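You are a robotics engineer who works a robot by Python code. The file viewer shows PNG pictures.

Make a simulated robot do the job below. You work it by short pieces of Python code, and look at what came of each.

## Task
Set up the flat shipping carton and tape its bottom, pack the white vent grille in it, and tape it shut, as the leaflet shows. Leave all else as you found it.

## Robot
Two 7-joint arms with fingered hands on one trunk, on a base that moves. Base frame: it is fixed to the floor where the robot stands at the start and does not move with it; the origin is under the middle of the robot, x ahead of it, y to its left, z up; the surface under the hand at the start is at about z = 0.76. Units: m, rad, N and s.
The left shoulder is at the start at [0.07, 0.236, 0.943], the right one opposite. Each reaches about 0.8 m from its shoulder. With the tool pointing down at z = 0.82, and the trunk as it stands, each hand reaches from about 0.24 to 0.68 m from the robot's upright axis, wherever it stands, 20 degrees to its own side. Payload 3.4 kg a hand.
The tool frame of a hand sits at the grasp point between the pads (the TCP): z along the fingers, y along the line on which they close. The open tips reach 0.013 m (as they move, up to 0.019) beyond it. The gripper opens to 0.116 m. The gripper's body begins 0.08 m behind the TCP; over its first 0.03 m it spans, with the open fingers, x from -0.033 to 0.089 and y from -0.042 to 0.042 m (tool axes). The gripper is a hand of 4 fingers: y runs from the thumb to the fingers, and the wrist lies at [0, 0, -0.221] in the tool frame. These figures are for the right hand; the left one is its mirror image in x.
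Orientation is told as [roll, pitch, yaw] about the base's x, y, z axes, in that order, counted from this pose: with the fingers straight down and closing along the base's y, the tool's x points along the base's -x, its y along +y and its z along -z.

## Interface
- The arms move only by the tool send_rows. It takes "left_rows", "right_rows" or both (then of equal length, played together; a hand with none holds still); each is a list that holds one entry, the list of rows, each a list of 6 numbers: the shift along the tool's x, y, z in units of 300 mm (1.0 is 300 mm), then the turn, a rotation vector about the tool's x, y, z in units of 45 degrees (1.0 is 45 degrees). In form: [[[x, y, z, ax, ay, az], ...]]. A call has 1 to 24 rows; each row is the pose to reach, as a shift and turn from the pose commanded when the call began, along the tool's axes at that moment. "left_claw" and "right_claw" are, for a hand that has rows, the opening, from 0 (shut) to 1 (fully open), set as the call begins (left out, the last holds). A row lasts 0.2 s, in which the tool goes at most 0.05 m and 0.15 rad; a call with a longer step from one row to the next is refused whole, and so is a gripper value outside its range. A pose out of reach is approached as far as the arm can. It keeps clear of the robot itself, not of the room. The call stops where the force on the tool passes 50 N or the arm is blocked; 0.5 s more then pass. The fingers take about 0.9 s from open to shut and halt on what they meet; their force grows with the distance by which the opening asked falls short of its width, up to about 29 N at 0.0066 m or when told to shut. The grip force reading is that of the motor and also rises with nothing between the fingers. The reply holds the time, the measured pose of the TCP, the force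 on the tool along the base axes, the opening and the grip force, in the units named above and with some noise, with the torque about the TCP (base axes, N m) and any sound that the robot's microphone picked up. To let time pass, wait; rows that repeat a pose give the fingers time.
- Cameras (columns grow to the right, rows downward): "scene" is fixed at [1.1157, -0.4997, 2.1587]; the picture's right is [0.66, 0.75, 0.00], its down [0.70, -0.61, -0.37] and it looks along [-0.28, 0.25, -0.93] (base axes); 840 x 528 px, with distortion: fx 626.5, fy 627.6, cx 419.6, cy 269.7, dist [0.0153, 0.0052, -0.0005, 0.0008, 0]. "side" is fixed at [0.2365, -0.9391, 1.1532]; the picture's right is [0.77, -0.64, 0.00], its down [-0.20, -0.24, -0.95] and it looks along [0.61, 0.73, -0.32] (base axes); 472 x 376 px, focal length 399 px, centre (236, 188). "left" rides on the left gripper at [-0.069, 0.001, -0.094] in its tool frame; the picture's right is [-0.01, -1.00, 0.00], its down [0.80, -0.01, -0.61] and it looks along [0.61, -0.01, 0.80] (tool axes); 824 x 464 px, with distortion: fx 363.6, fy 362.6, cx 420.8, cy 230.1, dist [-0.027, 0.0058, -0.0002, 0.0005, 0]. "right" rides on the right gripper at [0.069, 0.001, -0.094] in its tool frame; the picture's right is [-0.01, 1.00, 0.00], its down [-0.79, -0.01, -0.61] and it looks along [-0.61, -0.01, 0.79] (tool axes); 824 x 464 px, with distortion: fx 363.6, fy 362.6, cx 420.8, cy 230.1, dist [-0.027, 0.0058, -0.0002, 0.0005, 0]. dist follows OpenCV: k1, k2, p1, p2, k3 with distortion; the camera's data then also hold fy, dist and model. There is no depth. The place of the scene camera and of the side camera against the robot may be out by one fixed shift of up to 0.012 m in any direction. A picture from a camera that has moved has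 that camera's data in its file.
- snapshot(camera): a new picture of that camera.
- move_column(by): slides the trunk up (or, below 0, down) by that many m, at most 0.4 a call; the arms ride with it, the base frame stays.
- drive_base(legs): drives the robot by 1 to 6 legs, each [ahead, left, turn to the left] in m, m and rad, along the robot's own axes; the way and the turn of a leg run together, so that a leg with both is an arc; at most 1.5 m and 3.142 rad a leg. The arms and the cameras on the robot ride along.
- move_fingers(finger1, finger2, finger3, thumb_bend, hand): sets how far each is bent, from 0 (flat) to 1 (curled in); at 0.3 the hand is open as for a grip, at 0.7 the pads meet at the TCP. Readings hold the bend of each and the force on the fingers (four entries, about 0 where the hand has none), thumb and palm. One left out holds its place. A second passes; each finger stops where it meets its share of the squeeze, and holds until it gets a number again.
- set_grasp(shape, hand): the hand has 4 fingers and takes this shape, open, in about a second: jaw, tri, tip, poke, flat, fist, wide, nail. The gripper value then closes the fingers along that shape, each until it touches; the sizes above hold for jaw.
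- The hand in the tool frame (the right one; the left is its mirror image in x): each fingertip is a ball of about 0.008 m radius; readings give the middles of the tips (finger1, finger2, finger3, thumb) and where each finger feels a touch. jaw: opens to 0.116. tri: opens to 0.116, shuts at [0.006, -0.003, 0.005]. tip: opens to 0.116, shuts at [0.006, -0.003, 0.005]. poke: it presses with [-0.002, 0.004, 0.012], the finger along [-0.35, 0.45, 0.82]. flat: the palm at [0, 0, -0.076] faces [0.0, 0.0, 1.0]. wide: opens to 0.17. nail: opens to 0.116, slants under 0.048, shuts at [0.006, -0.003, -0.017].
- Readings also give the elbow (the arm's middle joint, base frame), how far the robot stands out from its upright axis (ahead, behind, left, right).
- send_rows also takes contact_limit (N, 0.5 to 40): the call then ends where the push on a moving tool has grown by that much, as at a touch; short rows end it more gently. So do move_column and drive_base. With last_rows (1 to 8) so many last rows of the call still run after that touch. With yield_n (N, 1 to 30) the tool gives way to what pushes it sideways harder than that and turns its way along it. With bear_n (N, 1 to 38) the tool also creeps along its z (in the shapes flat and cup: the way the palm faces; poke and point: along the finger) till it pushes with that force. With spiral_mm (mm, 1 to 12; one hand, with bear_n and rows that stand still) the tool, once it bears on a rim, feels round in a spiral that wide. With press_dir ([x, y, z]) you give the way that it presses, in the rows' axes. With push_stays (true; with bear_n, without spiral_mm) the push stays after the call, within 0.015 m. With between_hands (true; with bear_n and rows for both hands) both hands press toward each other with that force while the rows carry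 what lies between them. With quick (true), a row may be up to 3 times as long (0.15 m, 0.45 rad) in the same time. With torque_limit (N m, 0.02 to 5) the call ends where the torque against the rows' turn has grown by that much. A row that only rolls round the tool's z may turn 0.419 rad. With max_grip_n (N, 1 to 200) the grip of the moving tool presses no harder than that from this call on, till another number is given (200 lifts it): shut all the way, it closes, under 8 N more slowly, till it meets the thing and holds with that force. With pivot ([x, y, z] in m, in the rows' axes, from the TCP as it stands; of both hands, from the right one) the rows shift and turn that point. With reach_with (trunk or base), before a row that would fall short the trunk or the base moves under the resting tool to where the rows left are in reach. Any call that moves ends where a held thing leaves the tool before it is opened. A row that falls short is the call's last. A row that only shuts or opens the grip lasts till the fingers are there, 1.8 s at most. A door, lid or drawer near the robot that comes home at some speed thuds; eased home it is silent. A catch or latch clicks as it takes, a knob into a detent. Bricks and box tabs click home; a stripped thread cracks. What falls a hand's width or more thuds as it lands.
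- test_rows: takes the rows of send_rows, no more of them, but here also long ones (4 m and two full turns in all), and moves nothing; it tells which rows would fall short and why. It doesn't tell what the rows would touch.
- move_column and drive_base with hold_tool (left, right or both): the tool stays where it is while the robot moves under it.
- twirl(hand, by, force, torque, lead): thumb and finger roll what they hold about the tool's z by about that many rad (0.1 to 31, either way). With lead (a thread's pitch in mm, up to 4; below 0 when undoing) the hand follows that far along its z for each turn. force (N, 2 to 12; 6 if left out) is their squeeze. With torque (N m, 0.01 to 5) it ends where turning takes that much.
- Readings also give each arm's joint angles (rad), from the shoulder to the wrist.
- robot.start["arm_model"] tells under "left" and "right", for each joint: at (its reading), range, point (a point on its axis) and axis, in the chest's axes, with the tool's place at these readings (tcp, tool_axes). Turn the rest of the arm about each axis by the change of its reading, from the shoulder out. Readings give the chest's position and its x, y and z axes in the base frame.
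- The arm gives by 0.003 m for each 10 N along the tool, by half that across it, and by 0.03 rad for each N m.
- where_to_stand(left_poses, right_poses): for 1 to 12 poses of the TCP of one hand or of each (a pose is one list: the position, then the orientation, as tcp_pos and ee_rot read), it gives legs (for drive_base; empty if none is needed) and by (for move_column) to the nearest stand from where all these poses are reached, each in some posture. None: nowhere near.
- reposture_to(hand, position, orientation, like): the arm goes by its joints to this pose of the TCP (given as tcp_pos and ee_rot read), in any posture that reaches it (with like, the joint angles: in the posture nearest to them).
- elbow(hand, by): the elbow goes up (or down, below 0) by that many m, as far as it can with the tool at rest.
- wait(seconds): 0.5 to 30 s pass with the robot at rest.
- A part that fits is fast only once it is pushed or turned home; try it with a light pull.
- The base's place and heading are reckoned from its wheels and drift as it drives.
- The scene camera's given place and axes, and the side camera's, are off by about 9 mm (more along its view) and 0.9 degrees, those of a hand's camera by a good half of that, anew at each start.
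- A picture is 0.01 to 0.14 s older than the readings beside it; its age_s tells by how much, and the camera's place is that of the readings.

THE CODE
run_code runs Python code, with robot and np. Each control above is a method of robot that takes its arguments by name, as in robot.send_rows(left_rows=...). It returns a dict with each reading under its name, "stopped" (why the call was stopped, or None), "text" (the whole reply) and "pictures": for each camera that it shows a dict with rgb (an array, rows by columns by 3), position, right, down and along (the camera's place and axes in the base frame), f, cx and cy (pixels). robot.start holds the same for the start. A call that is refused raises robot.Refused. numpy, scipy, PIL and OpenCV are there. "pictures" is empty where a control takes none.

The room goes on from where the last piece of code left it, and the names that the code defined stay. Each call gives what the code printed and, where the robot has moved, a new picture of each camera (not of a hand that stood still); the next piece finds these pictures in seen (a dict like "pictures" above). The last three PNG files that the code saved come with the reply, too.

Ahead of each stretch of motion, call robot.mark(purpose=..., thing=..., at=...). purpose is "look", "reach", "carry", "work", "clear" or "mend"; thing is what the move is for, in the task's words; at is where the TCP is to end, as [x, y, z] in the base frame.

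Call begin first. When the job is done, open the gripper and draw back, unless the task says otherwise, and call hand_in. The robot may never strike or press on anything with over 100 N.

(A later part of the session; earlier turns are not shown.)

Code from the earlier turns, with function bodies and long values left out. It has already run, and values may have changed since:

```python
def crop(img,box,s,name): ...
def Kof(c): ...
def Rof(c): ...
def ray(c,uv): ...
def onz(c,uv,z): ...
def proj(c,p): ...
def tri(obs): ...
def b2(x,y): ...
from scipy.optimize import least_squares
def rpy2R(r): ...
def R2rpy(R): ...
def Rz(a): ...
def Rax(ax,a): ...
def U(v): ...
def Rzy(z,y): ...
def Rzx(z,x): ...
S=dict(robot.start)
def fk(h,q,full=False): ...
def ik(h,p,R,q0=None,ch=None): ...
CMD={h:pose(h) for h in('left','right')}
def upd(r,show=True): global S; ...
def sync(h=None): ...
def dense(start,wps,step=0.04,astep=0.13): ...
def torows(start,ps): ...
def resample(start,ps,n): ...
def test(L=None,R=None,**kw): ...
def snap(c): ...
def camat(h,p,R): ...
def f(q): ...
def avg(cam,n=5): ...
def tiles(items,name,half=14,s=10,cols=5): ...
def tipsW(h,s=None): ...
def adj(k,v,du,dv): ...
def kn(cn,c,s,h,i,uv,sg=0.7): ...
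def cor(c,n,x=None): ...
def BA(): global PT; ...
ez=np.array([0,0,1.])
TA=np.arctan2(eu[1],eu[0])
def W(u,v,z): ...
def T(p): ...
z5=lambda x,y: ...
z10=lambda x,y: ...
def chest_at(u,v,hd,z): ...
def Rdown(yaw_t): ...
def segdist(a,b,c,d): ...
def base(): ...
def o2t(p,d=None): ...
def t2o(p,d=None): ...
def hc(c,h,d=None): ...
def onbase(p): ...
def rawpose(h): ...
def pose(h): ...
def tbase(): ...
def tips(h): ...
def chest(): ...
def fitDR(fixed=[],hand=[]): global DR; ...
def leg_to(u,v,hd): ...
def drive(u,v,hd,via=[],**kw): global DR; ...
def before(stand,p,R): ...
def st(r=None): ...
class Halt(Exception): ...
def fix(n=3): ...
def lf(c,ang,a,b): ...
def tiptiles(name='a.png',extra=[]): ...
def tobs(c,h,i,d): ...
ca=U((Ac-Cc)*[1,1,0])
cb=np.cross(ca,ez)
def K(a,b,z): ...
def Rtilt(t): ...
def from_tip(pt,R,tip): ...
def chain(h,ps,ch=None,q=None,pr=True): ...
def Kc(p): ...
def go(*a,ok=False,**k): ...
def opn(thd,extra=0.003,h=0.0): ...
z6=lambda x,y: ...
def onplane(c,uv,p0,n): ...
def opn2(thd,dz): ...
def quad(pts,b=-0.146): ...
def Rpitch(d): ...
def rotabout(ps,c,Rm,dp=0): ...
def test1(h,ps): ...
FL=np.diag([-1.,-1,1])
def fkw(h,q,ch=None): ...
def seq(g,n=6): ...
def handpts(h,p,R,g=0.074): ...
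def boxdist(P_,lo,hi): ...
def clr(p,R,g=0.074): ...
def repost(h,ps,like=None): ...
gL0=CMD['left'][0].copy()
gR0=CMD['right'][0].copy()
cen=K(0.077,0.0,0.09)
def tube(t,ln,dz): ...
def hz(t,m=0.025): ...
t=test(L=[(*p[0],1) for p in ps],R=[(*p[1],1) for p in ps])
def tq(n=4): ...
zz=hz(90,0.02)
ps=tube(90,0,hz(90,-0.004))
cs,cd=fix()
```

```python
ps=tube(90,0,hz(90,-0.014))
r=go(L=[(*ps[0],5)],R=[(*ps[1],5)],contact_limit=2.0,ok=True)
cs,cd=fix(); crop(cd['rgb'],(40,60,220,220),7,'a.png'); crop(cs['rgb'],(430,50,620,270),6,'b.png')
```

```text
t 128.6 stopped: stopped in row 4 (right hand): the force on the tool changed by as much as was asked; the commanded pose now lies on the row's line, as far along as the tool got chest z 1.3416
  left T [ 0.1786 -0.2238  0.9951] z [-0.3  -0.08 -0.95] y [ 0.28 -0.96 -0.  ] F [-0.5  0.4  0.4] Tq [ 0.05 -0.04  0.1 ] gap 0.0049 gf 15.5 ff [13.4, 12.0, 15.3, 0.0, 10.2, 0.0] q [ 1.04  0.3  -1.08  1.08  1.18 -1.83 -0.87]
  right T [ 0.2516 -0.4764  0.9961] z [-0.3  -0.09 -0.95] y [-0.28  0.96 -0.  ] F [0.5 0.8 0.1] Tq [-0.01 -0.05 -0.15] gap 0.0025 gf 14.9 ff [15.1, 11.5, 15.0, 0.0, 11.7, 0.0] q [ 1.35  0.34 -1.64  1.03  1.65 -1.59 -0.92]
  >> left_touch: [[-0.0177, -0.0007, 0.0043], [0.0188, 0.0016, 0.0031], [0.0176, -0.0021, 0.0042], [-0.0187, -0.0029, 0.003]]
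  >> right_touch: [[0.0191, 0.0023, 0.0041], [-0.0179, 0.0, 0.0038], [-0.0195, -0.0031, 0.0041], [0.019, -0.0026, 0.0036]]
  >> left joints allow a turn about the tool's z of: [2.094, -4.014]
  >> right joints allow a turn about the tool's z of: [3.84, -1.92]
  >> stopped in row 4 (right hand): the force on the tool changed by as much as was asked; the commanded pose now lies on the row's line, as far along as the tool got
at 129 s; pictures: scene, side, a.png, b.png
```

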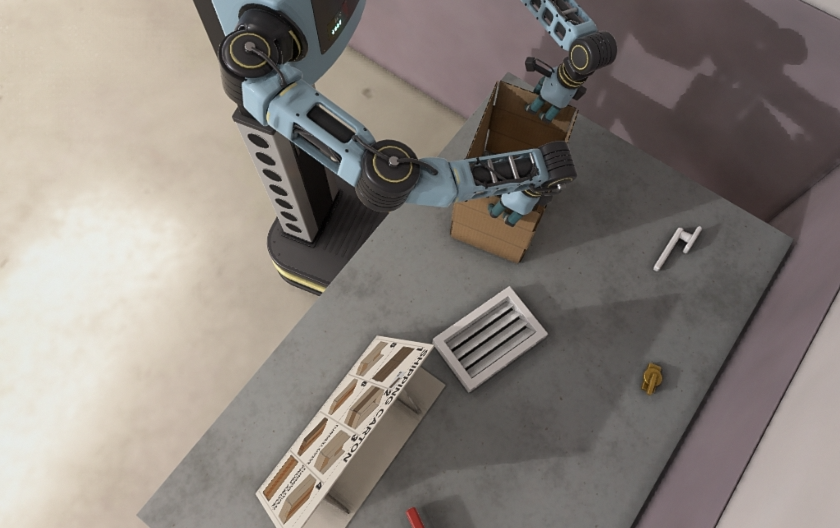

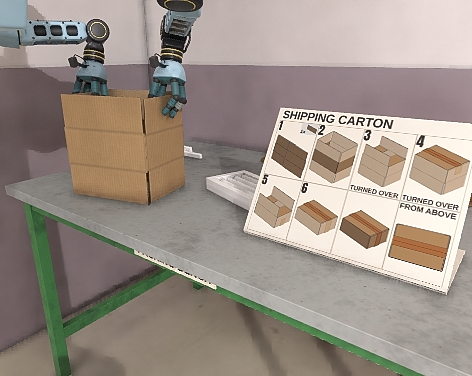

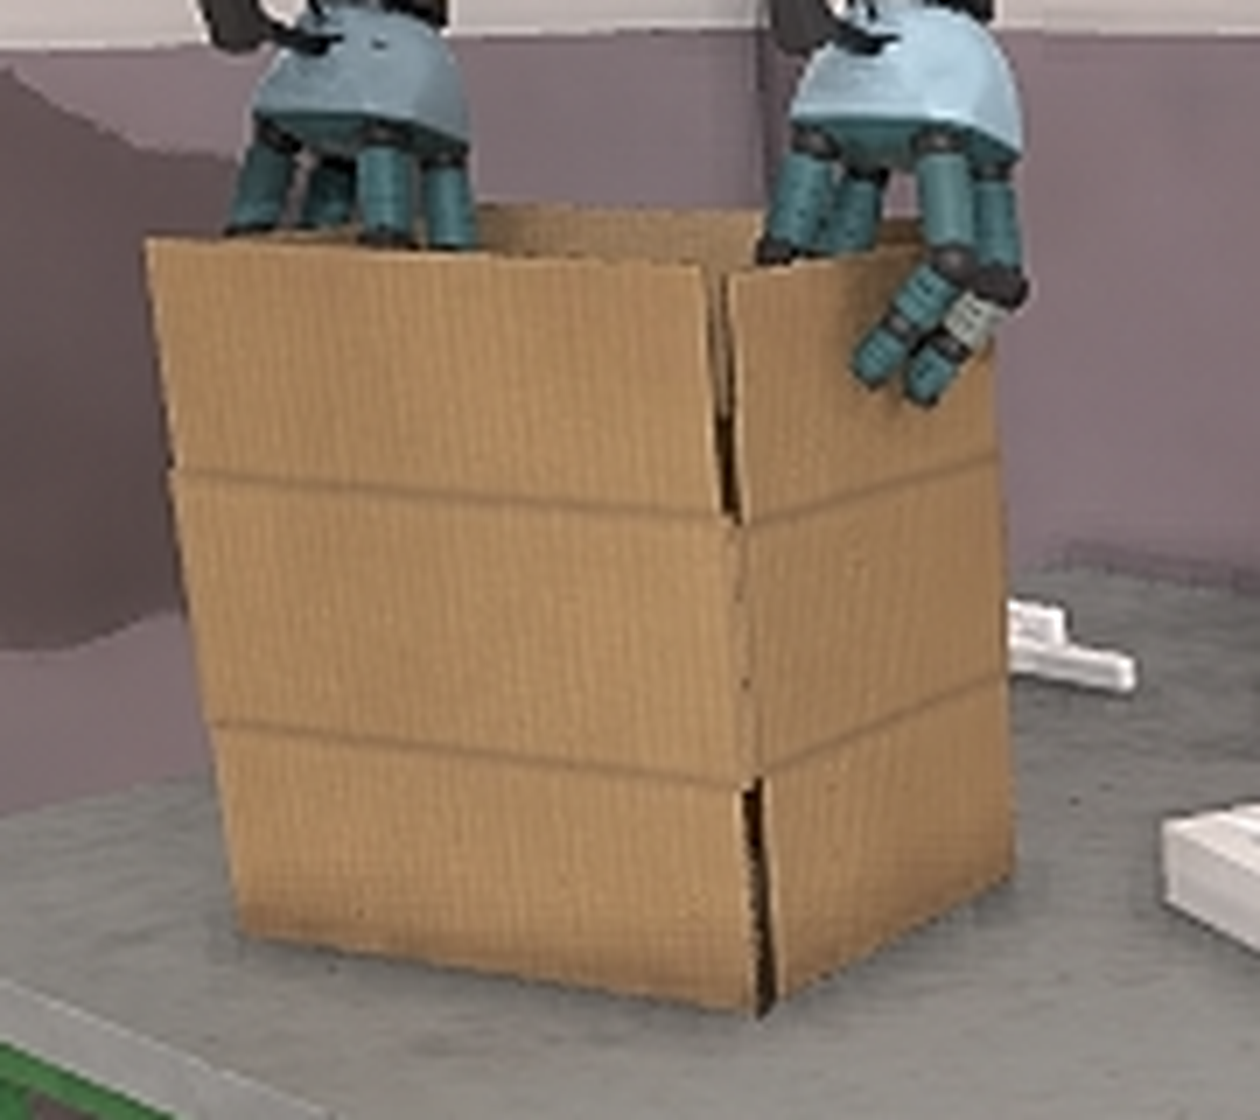

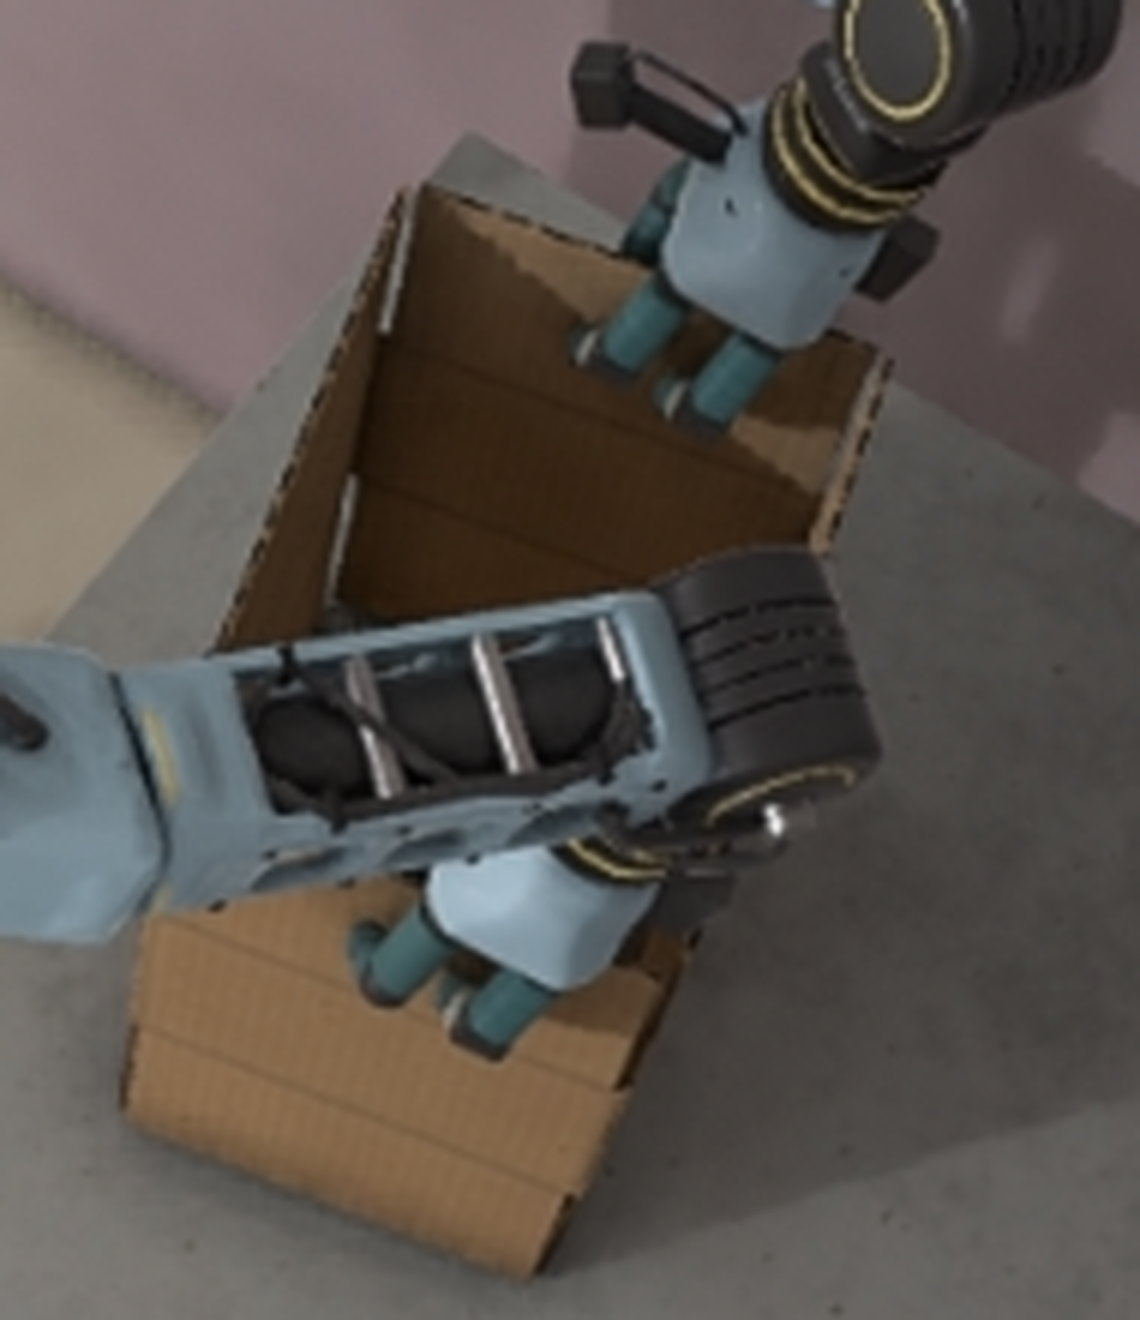

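```python
zs=lambda x,y:(40+x/7-.5,60+y/7-.5); zc_=lambda x,y:(430+x/6-.5,50+y/6-.5)
# box frame: X along the length (to the left), Y across (away from the robot)
def bpt(x,X,Y,z):
    u,v,yw,sh=x[:4]; R=Rz(np.degrees(TA)+yw); ex=R@[0,1,0]; ey=R@[1,0,0]
    return W(u,v,0)+ex*(X+Y*np.tan(np.radians(sh)))+ey*Y+ez*z
ob=[(cd,zs(170,468),(1,-1,2,0,0)),(cd,zs(742,522),(-1,-1,2,0,0)),(cd,zs(210,720),(1,-1,1,0,0)),(cd,zs(752,786),(-1,-1,1,0,0)),(cd,zs(1000,460),(-1,1,2,0,0)),(cd,zs(1008,682),(-1,1,1,0,0)),
 (cd,zs(146,240),(1,-1,3,1,0)),(cd,zs(700,266),(-1,-1,3,1,0)),(cd,zs(240,935),(1,-1,0,1,0)),(cd,zs(755,1017),(-1,-1,0,1,0)),(cd,zs(1015,878),(-1,1,0,0,0)),
 (cs,zc_(405,192),(1,-1,3,1,0)),(cs,zc_(888,360),(1,1,3,1,0)),(cs,zc_(425,184),(1,-1,3,0,1)),(cs,zc_(877,346),(1,1,3,0,1)),(cs,zc_(632,1095),(-1,1,2,0,0)),(cs,zc_(580,1198),(-1,1,1,0,0)),(cs,zc_(135,1022),(-1,-1,1,0,0)),(cs,zc_(130,1112),(-1,-1,0,0,1)),(cs,zc_(528,1277),(-1,1,0,0,1))]
def f(x):
    L_,W_,H_,F_,z0=x[4:]; e=[]
    for c,uv,(sx,sy,lv,ix,iy) in ob:
        z=z0+[0,F_,F_+H_,2*F_+H_][lv]; e+=list(proj(c,bpt(x,sx*(L_/2-ix*0.005),sy*(W_/2-iy*0.007),z))-uv)
    return np.array(e)
r_=least_squares(f,[0.2,-0.35,16,0,0.265,0.18,0.102,0.09,0.76],x_scale=[.01,.01,1,1,.01,.01,.01,.01,.01]); print(r_.x,r_.fun.round(1))
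BX=r_.x.copy()
def Bc(p,x=None):
    x=BX if x is None else x; R=Rz(np.degrees(TA)+x[2]); d=np.array(p)-W(x[0],x[1],0); return np.array([d@(R@[0,1,0]),d@(R@[1,0,0]),d[2]])
print(Bc(pose('left')[0]),Bc(pose('right')[0]))
```

```text
[ 0.2113 -0.348  15.5397 -2.5809  0.2623  0.184   0.0994  0.0914  0.7606] [ 0.1  1.7 -1.8  0.4 -0.6  0.3 -0.1  0.2 -0.2 -2.1  0.3 -1.  -0.   0.7 -0.5  0.2  0.9 -0.   0.6 -0.6  0.8 -0.3 -0.1 -0.5  0.3  0.3  0.3  0.1 -0.3 -0.3 -0.5
 -1.2  0.2 -0.1 -0.5 -0.1  0.8  2.1 -0.3  0.5]
[0.1285 0.0017 0.9951] [-0.1345  0.0044  0.9961]
at 129 s; pictures: none, as the robot has not moved
```

```python
def BP(X,Y,z,x=None):
    x=BX if x is None else x; return bpt([x[0],x[1],x[2],0],X,Y,z)
def bax(x=None):
    x=BX if x is None else x; R=Rz(np.degrees(TA)+x[2]); return R@[0,1,0],R@[1,0,0]
bx,by=bax()
RL=Rzy(-ez,-bx); RR=Rzy(-ez,bx); TI=[0,0.066,0.005]
def shortfold(phi,zh,r=0.062,XH=0.1305,gap=0.0):
    f=np.radians(phi); X=XH-r*np.sin(f)+(0.0095+gap)*np.cos(f); z=zh+r*np.cos(f)+(0.0095+gap)*np.sin(f)
    return from_tip(BP(X,0,z),RL,TI),from_tip(BP(-X,0,z),RR,TI)
ZH=0.949
robot.mark(purpose='clear',thing='carton',at=list(shortfold(0,ZH,gap=0.012)[1][0]))
pl_,Rl_=CMD['left']; pr_,Rr_=CMD['right']
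r=go(L=[(pl_,Rl_,1),(pl_+ez*0.004,Rl_,1)],R=[(pr_,Rr_,1),(pr_+ez*0.004,Rr_,1)],lc=1.0,rc=1.0,max_grip_n=200,show=False)
a=shortfold(0,ZH,gap=0.012)
robot.mark(purpose='reach',thing='short flaps',at=list(a[1][0]))
r=go(L=[(BP(0.135,0,1.072),RL,3),(BP(0.205,0,1.072),RL,2),(a[0][0]+ez*0.03,RL,1),(*a[0],1)],R=[(BP(-0.135,0,1.072),RR,3),(BP(-0.205,0,1.072),RR,2),(a[1][0]+ez*0.03,RR,1),(*a[1],1)])
cs,cd=fix(); crop(cd['rgb'],(30,40,240,220),6,'a.png')
```

```text
t 133.5 stopped: None chest z 1.3401
  left T [ 0.1538 -0.137   1.0142] z [-0. -0. -1.] y [ 0.27 -0.96  0.  ] F [ 1.  -0.6  0.1] Tq [-0.03  0.02  0.04] gap 0.1155 gf 0.0 ff [0.1, 0.0, 0.0, 0.0, 0.0, 0.0] q [ 0.9   0.73 -0.98  1.63  1.09 -1.69 -0.83]
  right T [ 0.2696 -0.5559  1.0168] z [ 0. -0. -1.] y [-0.27  0.96 -0.  ] F [-0.2 -0.5 -0.9] Tq [-0.   -0.02  0.02] gap 0.1157 gf 0.0 ff [0.1, 0.0, 0.0, 0.0, 0.0, 0.0] q [ 1.39  0.8  -1.64  1.59  1.44 -1.38 -0.78]
  >> left joints allow a turn about the tool's z of: [2.269, -4.014]
  >> right joints allow a turn about the tool's z of: [3.84, -2.094]
at 133 s; pictures: scene, right, left, side, a.png
```

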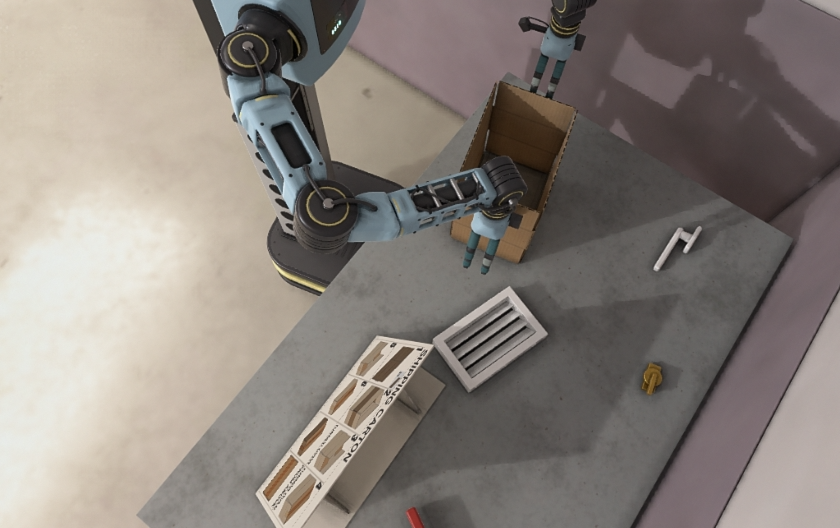

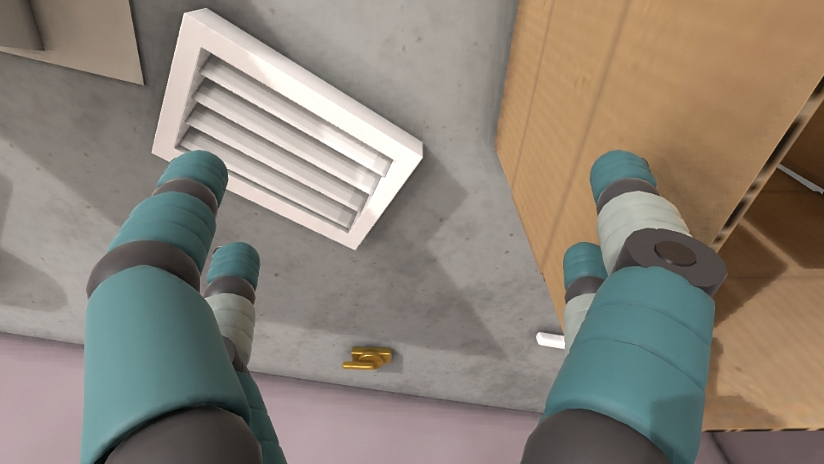

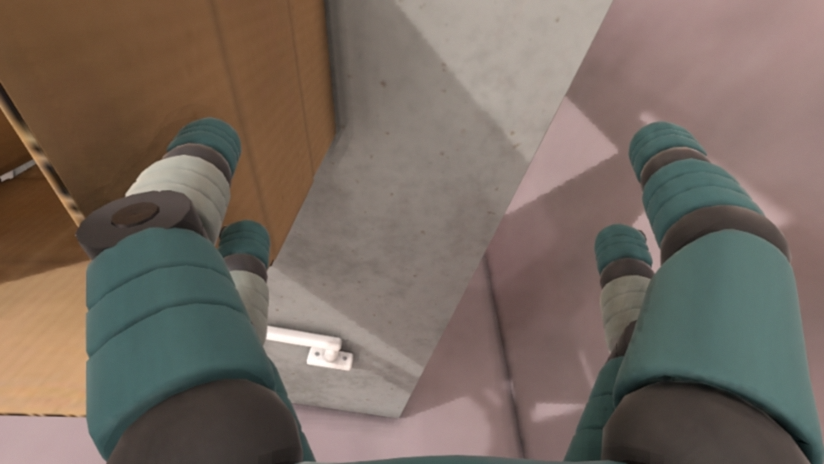

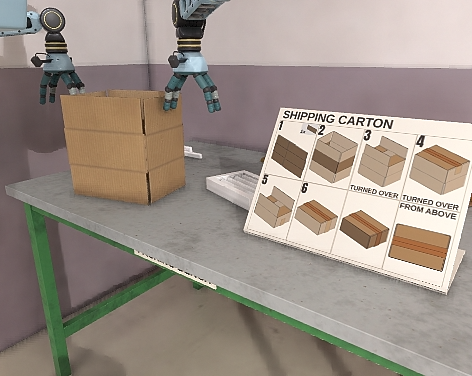

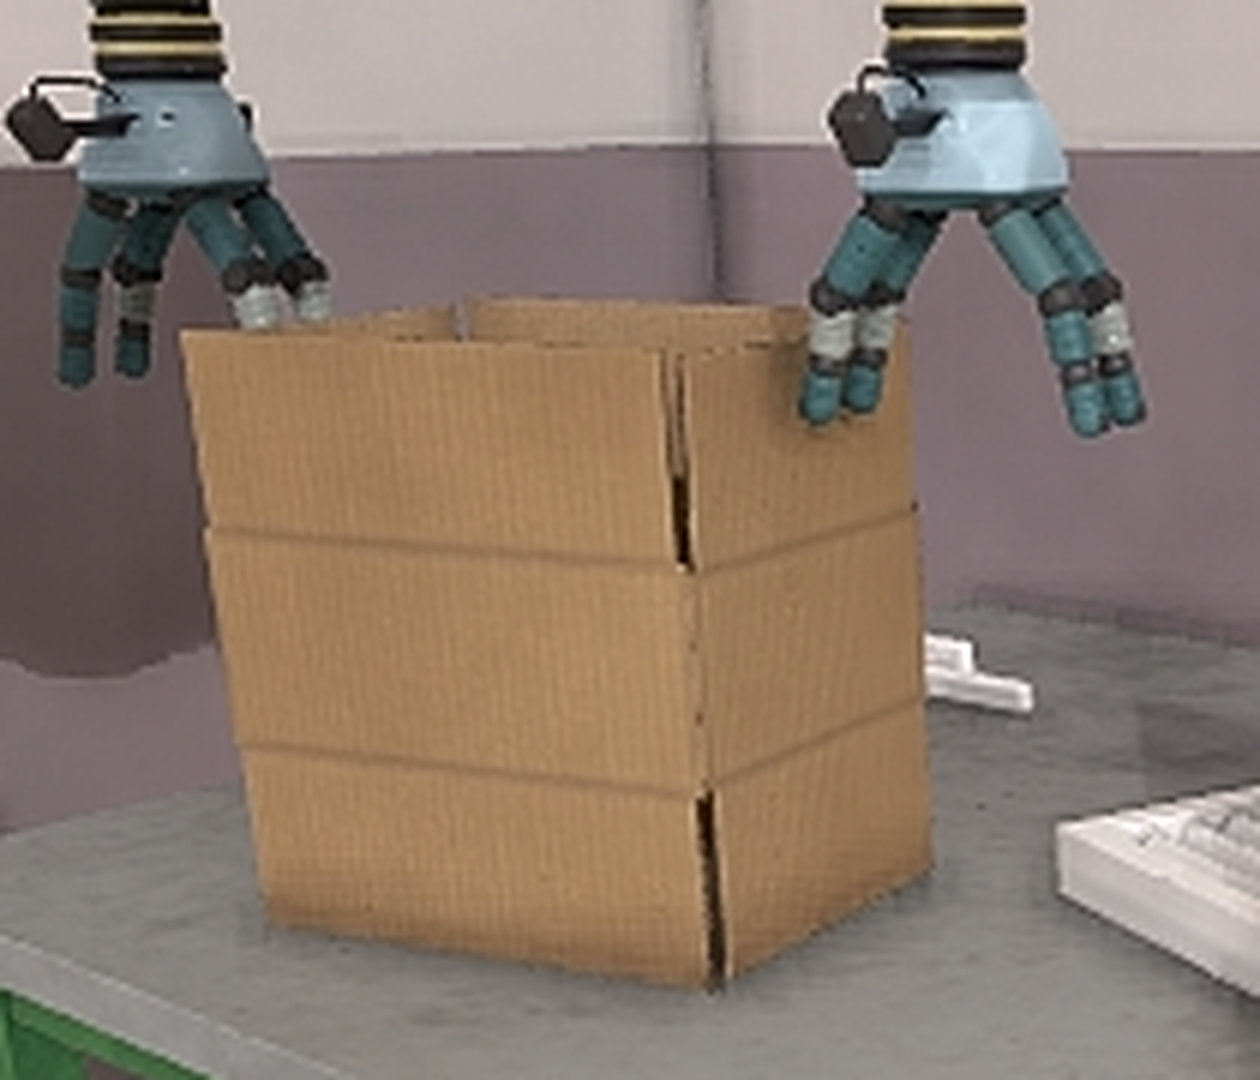

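```python
def shortfold(phi,zh,r=0.062,XH=0.1305,gap=0.0,Y=0.012):
    f=np.radians(phi); X=XH-r*np.sin(f)+(0.0095+gap)*np.cos(f); z=zh+r*np.cos(f)+(0.0095+gap)*np.sin(f)
    return from_tip(BP(X,Y,z),RL,TI),from_tip(BP(-X,Y,z),RR,TI)
ps=[shortfold(0,ZH,gap=0.004)]+[shortfold(p,ZH) for p in np.linspace(6,112,14)]
robot.mark(purpose='work',thing='short flaps',at=list(ps[-1][1][0]))
r=go(L=[(*p[0],1) for p in ps],R=[(*p[1],1) for p in ps])
cs,cd=fix(); crop(cd['rgb'],(30,40,240,220),6,'a.png')
```

```text
t 137.0 stopped: None chest z 1.3409
  left T [ 0.1875 -0.2145  0.9413] z [ 0.   -0.01 -1.  ] y [ 0.27 -0.96  0.01] F [0.9 0.4 2.8] Tq [-0.17 -0.08  0.03] gap 0.1154 gf 0.1 ff [1.4, 1.8, 0.0, 0.0, 0.0, 0.1] q [ 0.88  0.46 -1.11  1.37  0.96 -1.54 -0.77]
  right T [ 0.2594 -0.4726  0.9418] z [-0.  0. -1.] y [-0.27  0.96  0.  ] F [-0.   1.2  2.8] Tq [0.2  0.08 0.02] gap 0.1149 gf 0.1 ff [1.8, 1.4, 0.0, 0.0, 0.0, 0.0] q [ 1.27  0.49 -1.69  1.34  1.37 -1.26 -0.7 ]
  >> left_touch: [[-0.0189, 0.0645, 0.0115], [0.0198, 0.064, 0.0106], -, -]
  >> right_touch: [[0.0194, 0.0639, 0.011], [-0.0192, 0.064, 0.0108], -, -]
  >> left joints allow a turn about the tool's z of: [2.269, -4.363]
  >> right joints allow a turn about the tool's z of: [3.665, -2.269]
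at 137 s; pictures: scene, right, left, side, a.png
```

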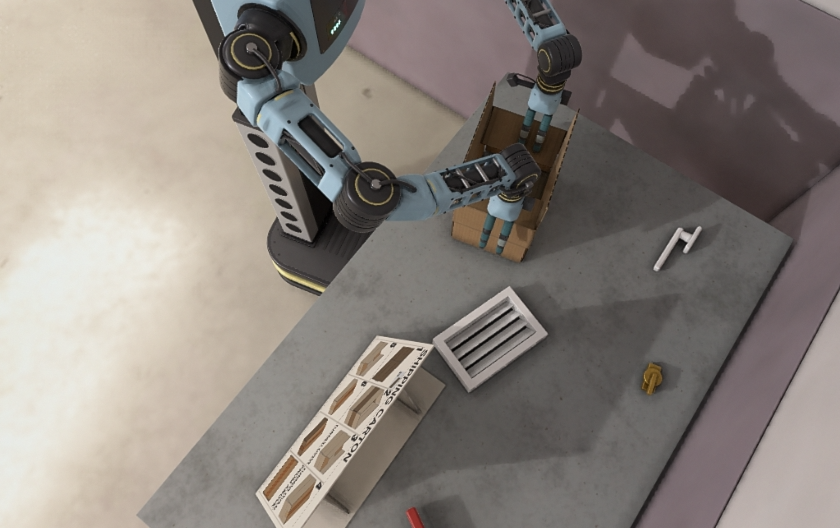

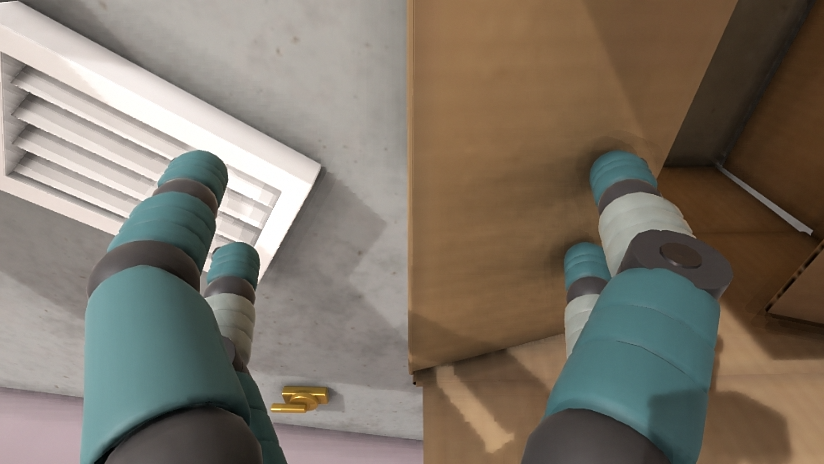

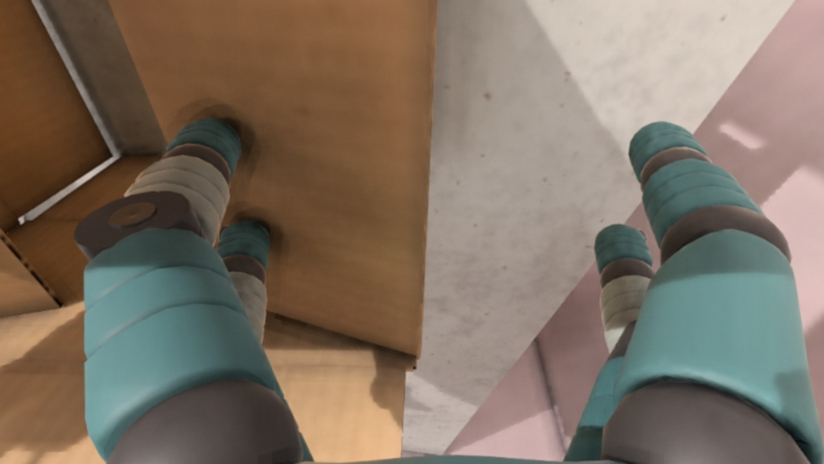

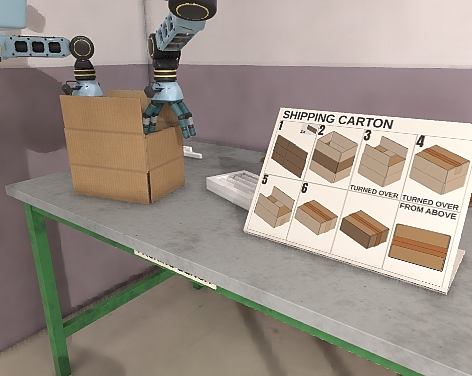

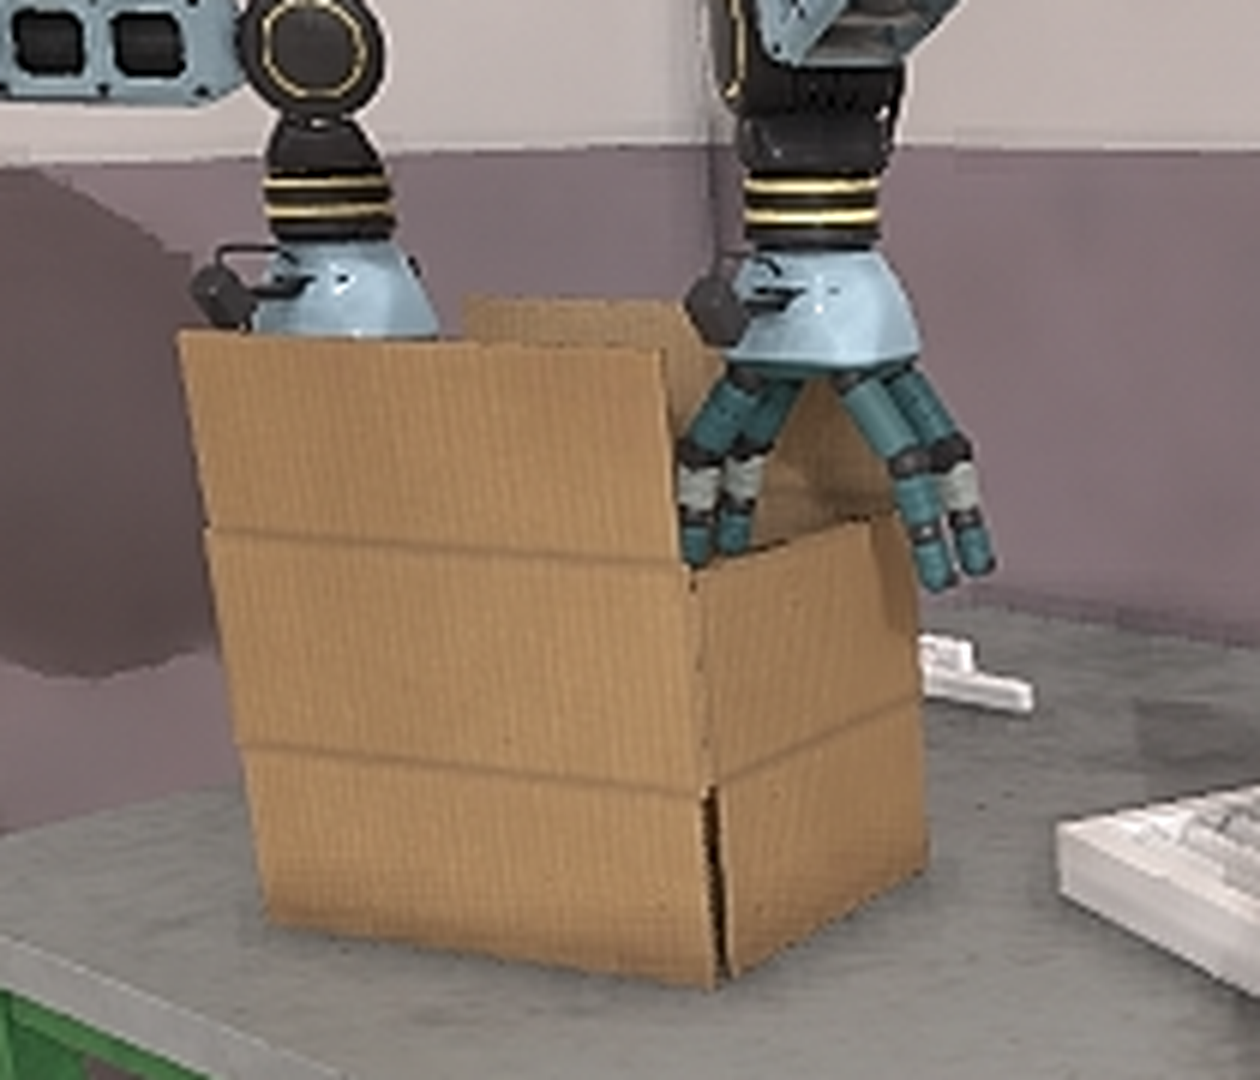

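```python
ps=[shortfold(p,ZH) for p in (102,92,86,86)]
robot.mark(purpose='clear',thing='short flaps',at=list(BP(-0.13,0,1.08)))
r=go(L=[(*p[0],1) for p in ps],R=[(*p[1],1) for p in ps])
```

```text
t 139.3 stopped: None chest z 1.3414
  left T [ 0.1863 -0.213   0.9681] z [-0.   -0.01 -1.  ] y [ 0.27 -0.96  0.01] F [-0.5 -0.6  1.7] Tq [-0.03 -0.03  0.01] gap 0.1158 gf 0.1 ff [0.4, 0.6, 0.1, 0.0, 0.0, 0.1] q [ 0.92  0.47 -1.09  1.42  0.99 -1.6  -0.75]
  right T [ 0.2591 -0.4741  0.9683] z [-0.  0. -1.] y [-0.27  0.96  0.  ] F [-0.3  0.6  1.1] Tq [ 0.05 -0.    0.01] gap 0.115 gf 0.1 ff [0.2, 0.7, 0.0, 0.1, 0.1, 0.0] q [ 1.33  0.52 -1.69  1.4   1.4  -1.3  -0.68]
  >> left_touch: [[-0.0191, 0.066, 0.0124], [0.0193, 0.0657, 0.0117], -, -]
  >> right_touch: [-, [-0.019, 0.0661, 0.0118], -, -]
  >> left joints allow a turn about the tool's z of: [2.269, -4.363]
  >> right joints allow a turn about the tool's z of: [3.665, -2.269]
at 139 s; pictures: scene, right, left, side
```

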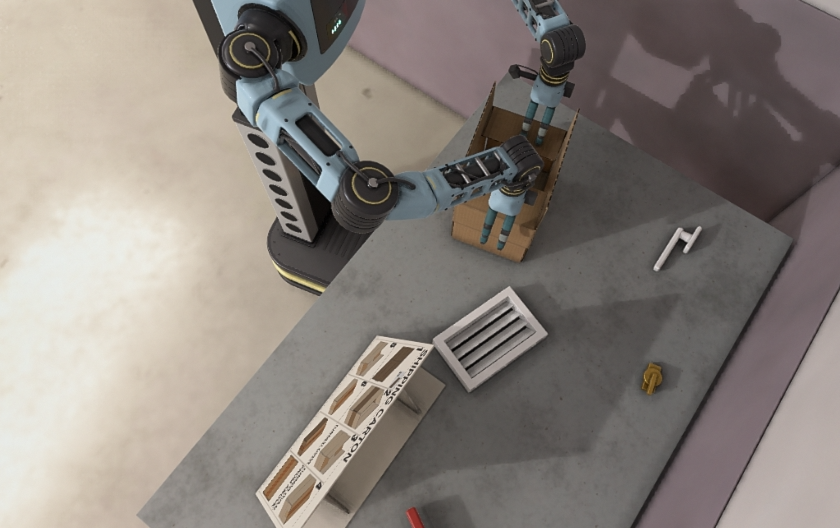

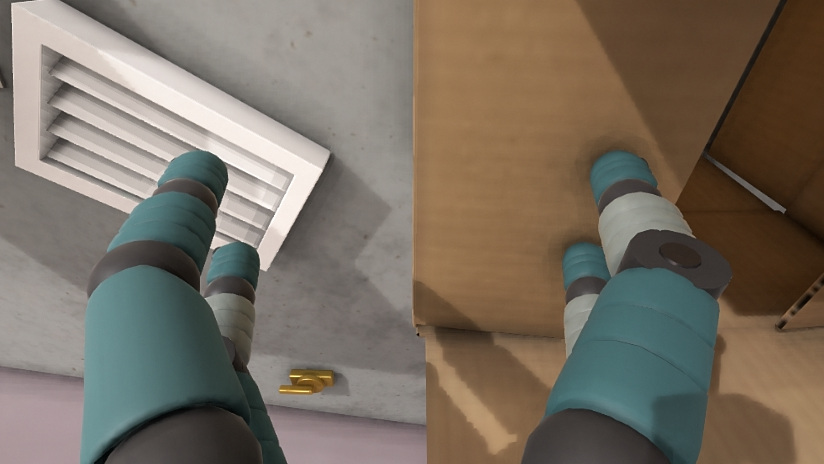

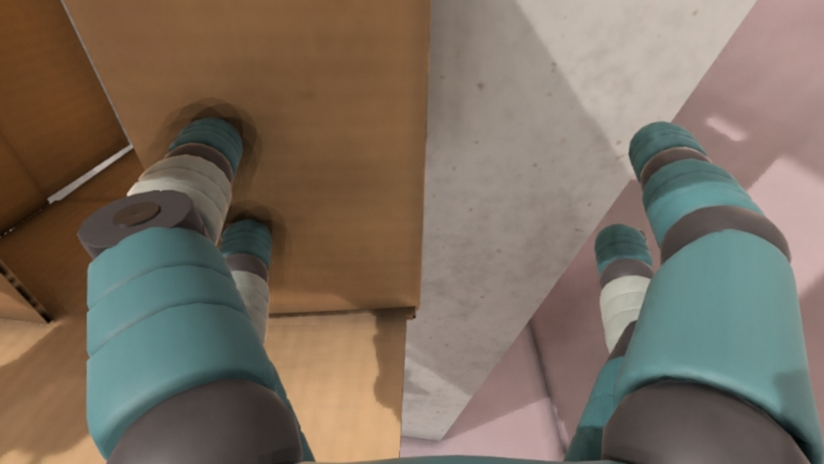

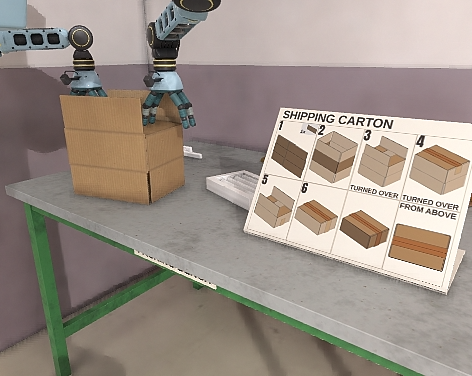

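```python
ps=[shortfold(p,ZH) for p in (100,112,122,130,130)]
robot.mark(purpose='work',thing='short flaps',at=list(ps[-1][1][0]))
r=go(L=[(*p[0],1) for p in ps],R=[(*p[1],1) for p in ps])
robot.mark(purpose='clear',thing='short flaps',at=list(BP(-0.13,0,1.075)))
ps=[shortfold(p,ZH) for p in (115,100,85)]
r=go(L=[(*p[0],1) for p in ps]+[(BP(0.14,0.012,1.075),RL,3)],R=[(*p[1],1) for p in ps]+[(BP(-0.14,0.012,1.075),RR,3)])
cs,cd=fix(); crop(cd['rgb'],(30,40,240,220),6,'a.png')
```

```text
t 140.8 stopped: None chest z 1.341
  left T [ 0.1851 -0.2059  0.9223] z [ 0.   -0.01 -1.  ] y [ 0.27 -0.96  0.01] F [ 0.5 -1.4  4. ] Tq [-0.25 -0.1   0.  ] gap 0.1157 gf 0.1 ff [1.9, 2.1, 0.1, 0.0, 0.0, 0.0] q [ 0.86  0.46 -1.12  1.33  0.95 -1.49 -0.8 ]
  right T [ 0.2614 -0.4796  0.9229] z [-0.    0.01 -1.  ] y [-0.27  0.96  0.01] F [-0.7  1.8  4.6] Tq [0.19 0.05 0.05] gap 0.1155 gf 0.1 ff [1.8, 1.8, 0.1, 0.1, 0.0, 0.0] q [ 1.24  0.49 -1.7   1.3   1.36 -1.21 -0.73]
  >> left_touch: [[-0.0183, 0.0643, 0.0101], [0.0198, 0.0642, 0.0091], -, -]
  >> right_touch: [[0.0191, 0.0639, 0.0096], [-0.018, 0.0636, 0.0103], -, -]
  >> left joints allow a turn about the tool's z of: [2.269, -4.363]
  >> right joints allow a turn about the tool's z of: [3.84, -2.269]
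t 142.7 stopped: None chest z 1.3404
  left T [ 0.1859 -0.2097  1.0758] z [-0.   -0.01 -1.  ] y [ 0.27 -0.96  0.  ] F [0.6 0.5 0.8] Tq [ 0.02 -0.   -0.02] gap 0.1155 gf 0.1 ff [0.1, 0.1, 0.0, 0.0, 0.0, 0.0] q [ 1.04  0.5  -0.98  1.56  1.09 -1.84 -0.7 ]
  right T [ 0.2608 -0.4769  1.0749] z [ 0. -0. -1.] y [-0.27  0.96 -0.  ] F [ 0.2 -0.   0.2] Tq [-0.02  0.    0.01] gap 0.1156 gf 0.0 ff [0.1, 0.0, 0.0, 0.1, 0.0, 0.0] q [ 1.48  0.6  -1.58  1.53  1.49 -1.51 -0.65]
  >> left joints allow a turn about the tool's z of: [2.269, -3.84]
  >> right joints allow a turn about the tool's z of: [3.665, -2.269]
at 143 s; pictures: scene, right, left, side, a.png
```

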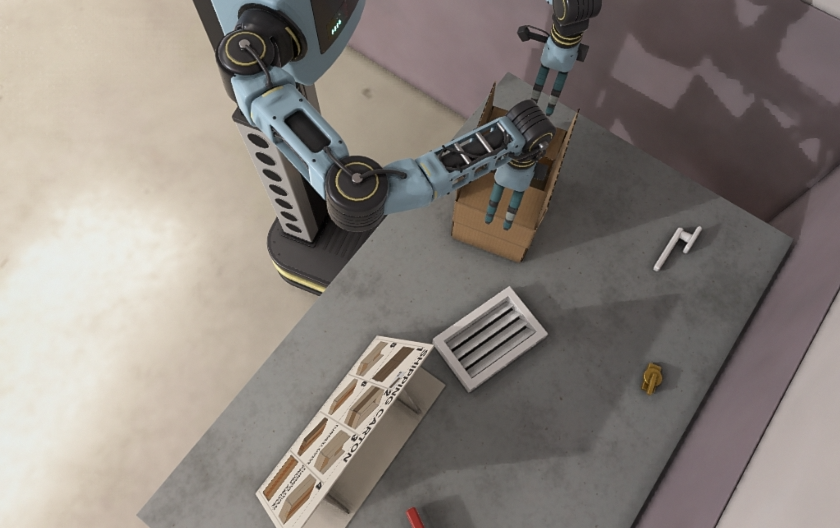

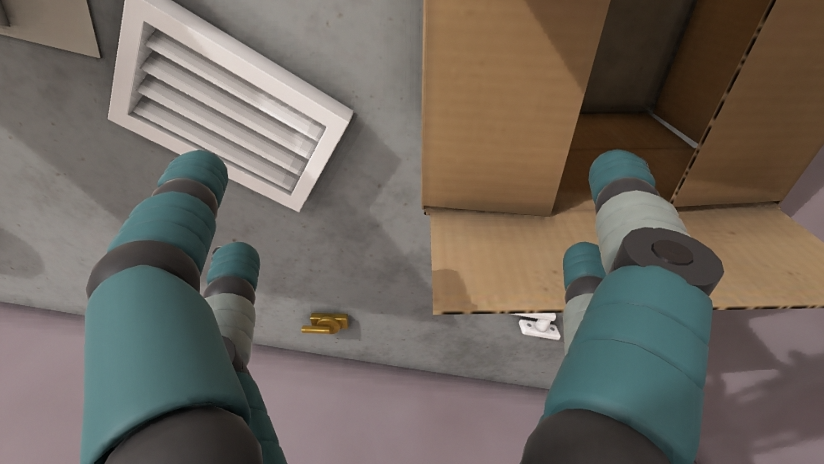

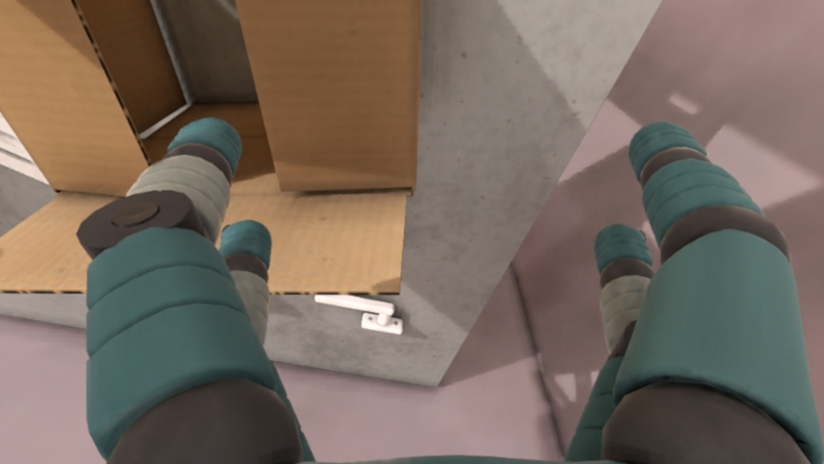

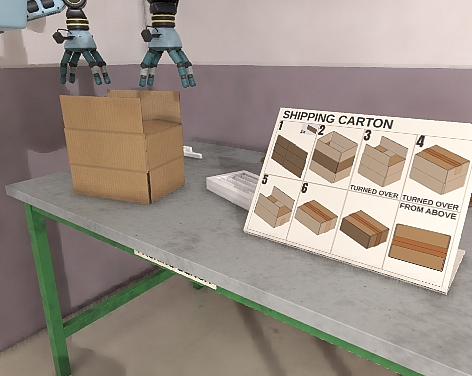

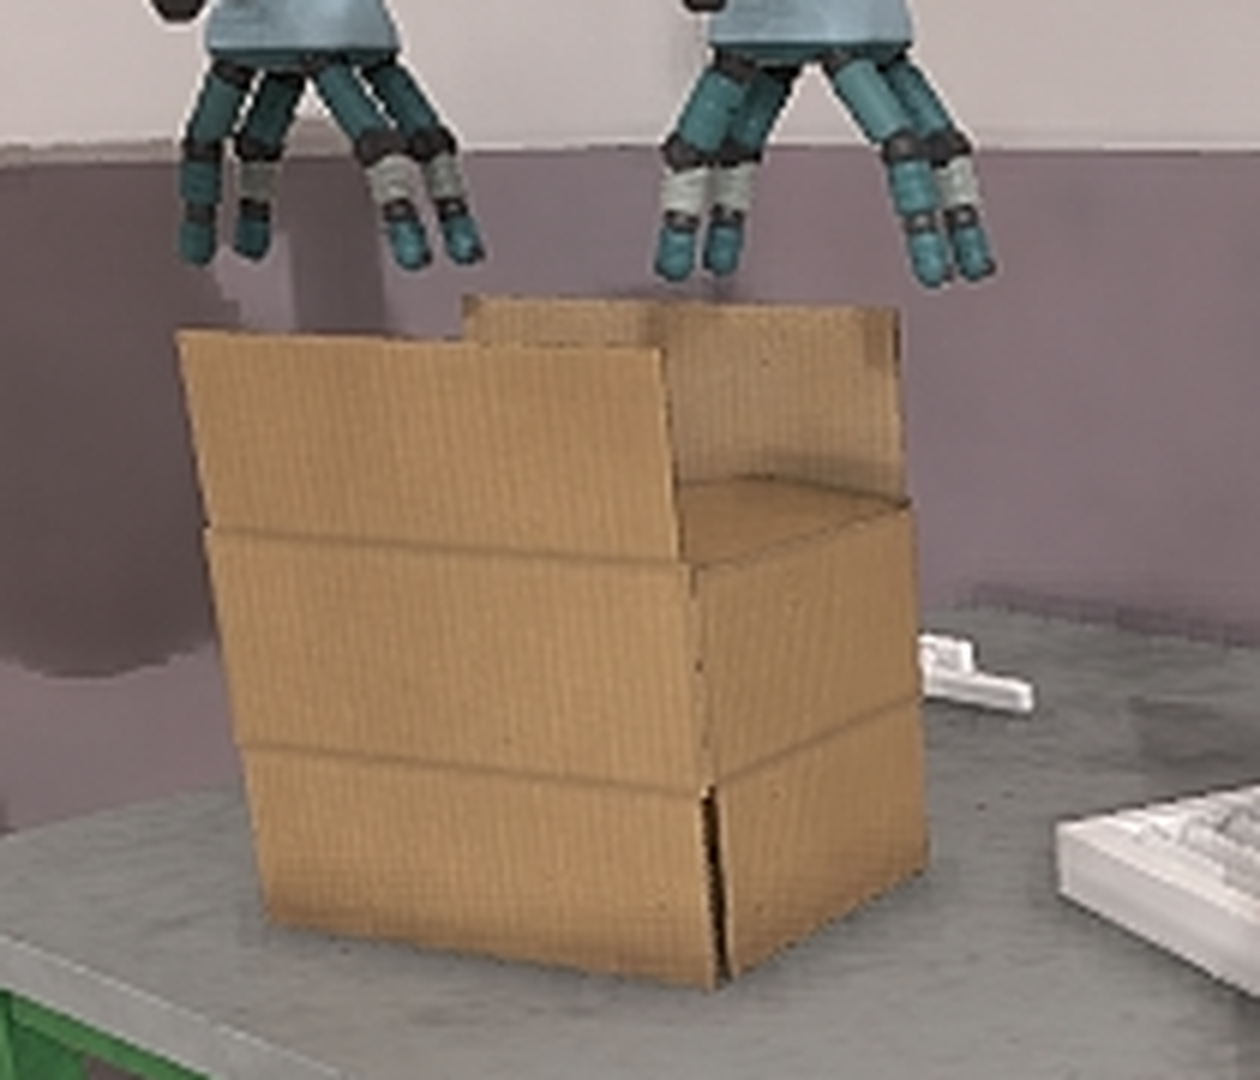

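```python
cr=hc(seen['right'],'right'); cl=hc(seen['left'],'left')
for nm,obs in {'far top R':[(cr,(433,313)),(cd,(30+898/6-.5,40+309/6-.5))],'far top L':[(cl,(400,292)),(cd,(30+466/6-.5,40+297/6-.5))],'near top L':[(cs,(494.5,83)),(cd,(30+177/6-.5,40+332/6-.5))],'short R free far':[(cr,(552,215)),(cl,(147,166))],'hinge R far':[(cr,(423,207)),(cl,(56,191))]}.items():
    t=tri(obs); print(nm,Bc(t[0]),t[1])
def longfold(phi,zh,r=0.062,YH=0.0895,gap=0.0,X=0.006,tl=12):
    f=np.radians(phi); Y=YH-r*np.sin(f)+(0.0098+gap)*np.cos(f); z=zh+r*np.cos(f)+(0.0098+gap)*np.sin(f)
    Rl=Rax(bx,-tl*max(0,1-phi/75))@RL
    return from_tip(BP(X,Y,z),Rl,[-0.019,0.066,0.005]),from_tip(BP(-X,-Y,z),RR,[-0.019,0.066,0.005])
ZL=0.952
a=longfold(0,ZL,gap=0.014); print(a[0][1][:,2]@by,Bc(a[0][0]),Bc(a[1][0]))
up=lambda ps,z:(np.r_[ps[0][:2],z],ps[1])
wl=[up(a[0],1.075),a[0]]; wr=[up(a[1],1.072),a[1]]
ps=[longfold(p,ZL) for p in np.linspace(0,90,8)]
t=test(L=wl+[p[0] for p in ps],R=wr+[p[1] for p in ps])
```

```text
far top R [-0.1287  0.0944  1.0427] [0.0006, 0.0006]
far top L [0.1225 0.089  1.0416] [0.0013, 0.0013]
near top L [ 0.1273 -0.097   1.0411] [0.0024, 0.0024]
short R free far [-0.0461  0.0673  0.9675] [0.0113, 0.0113]
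hinge R far [-0.1334  0.0859  0.949 ] [0.0006, 0.0006]
0.20791169081775931 [0.072  0.1308 1.0228] [-0.072  -0.1323  1.019 ]
every row is in reach
left fingertips at the last pose, as now bent (base frame): [[0.742, 0.161, 0.963], [0.776, 0.179, 0.963], [0.712, 0.295, 0.963], [0.679, 0.277, 0.962]]
right fingertips at the last pose, as now bent (base frame): [[0.666, 0.106, 0.962], [0.7, 0.124, 0.962], [0.763, 0.009, 0.962], [0.73, -0.01, 0.962]]
at 143 s; pictures: scene, side
```

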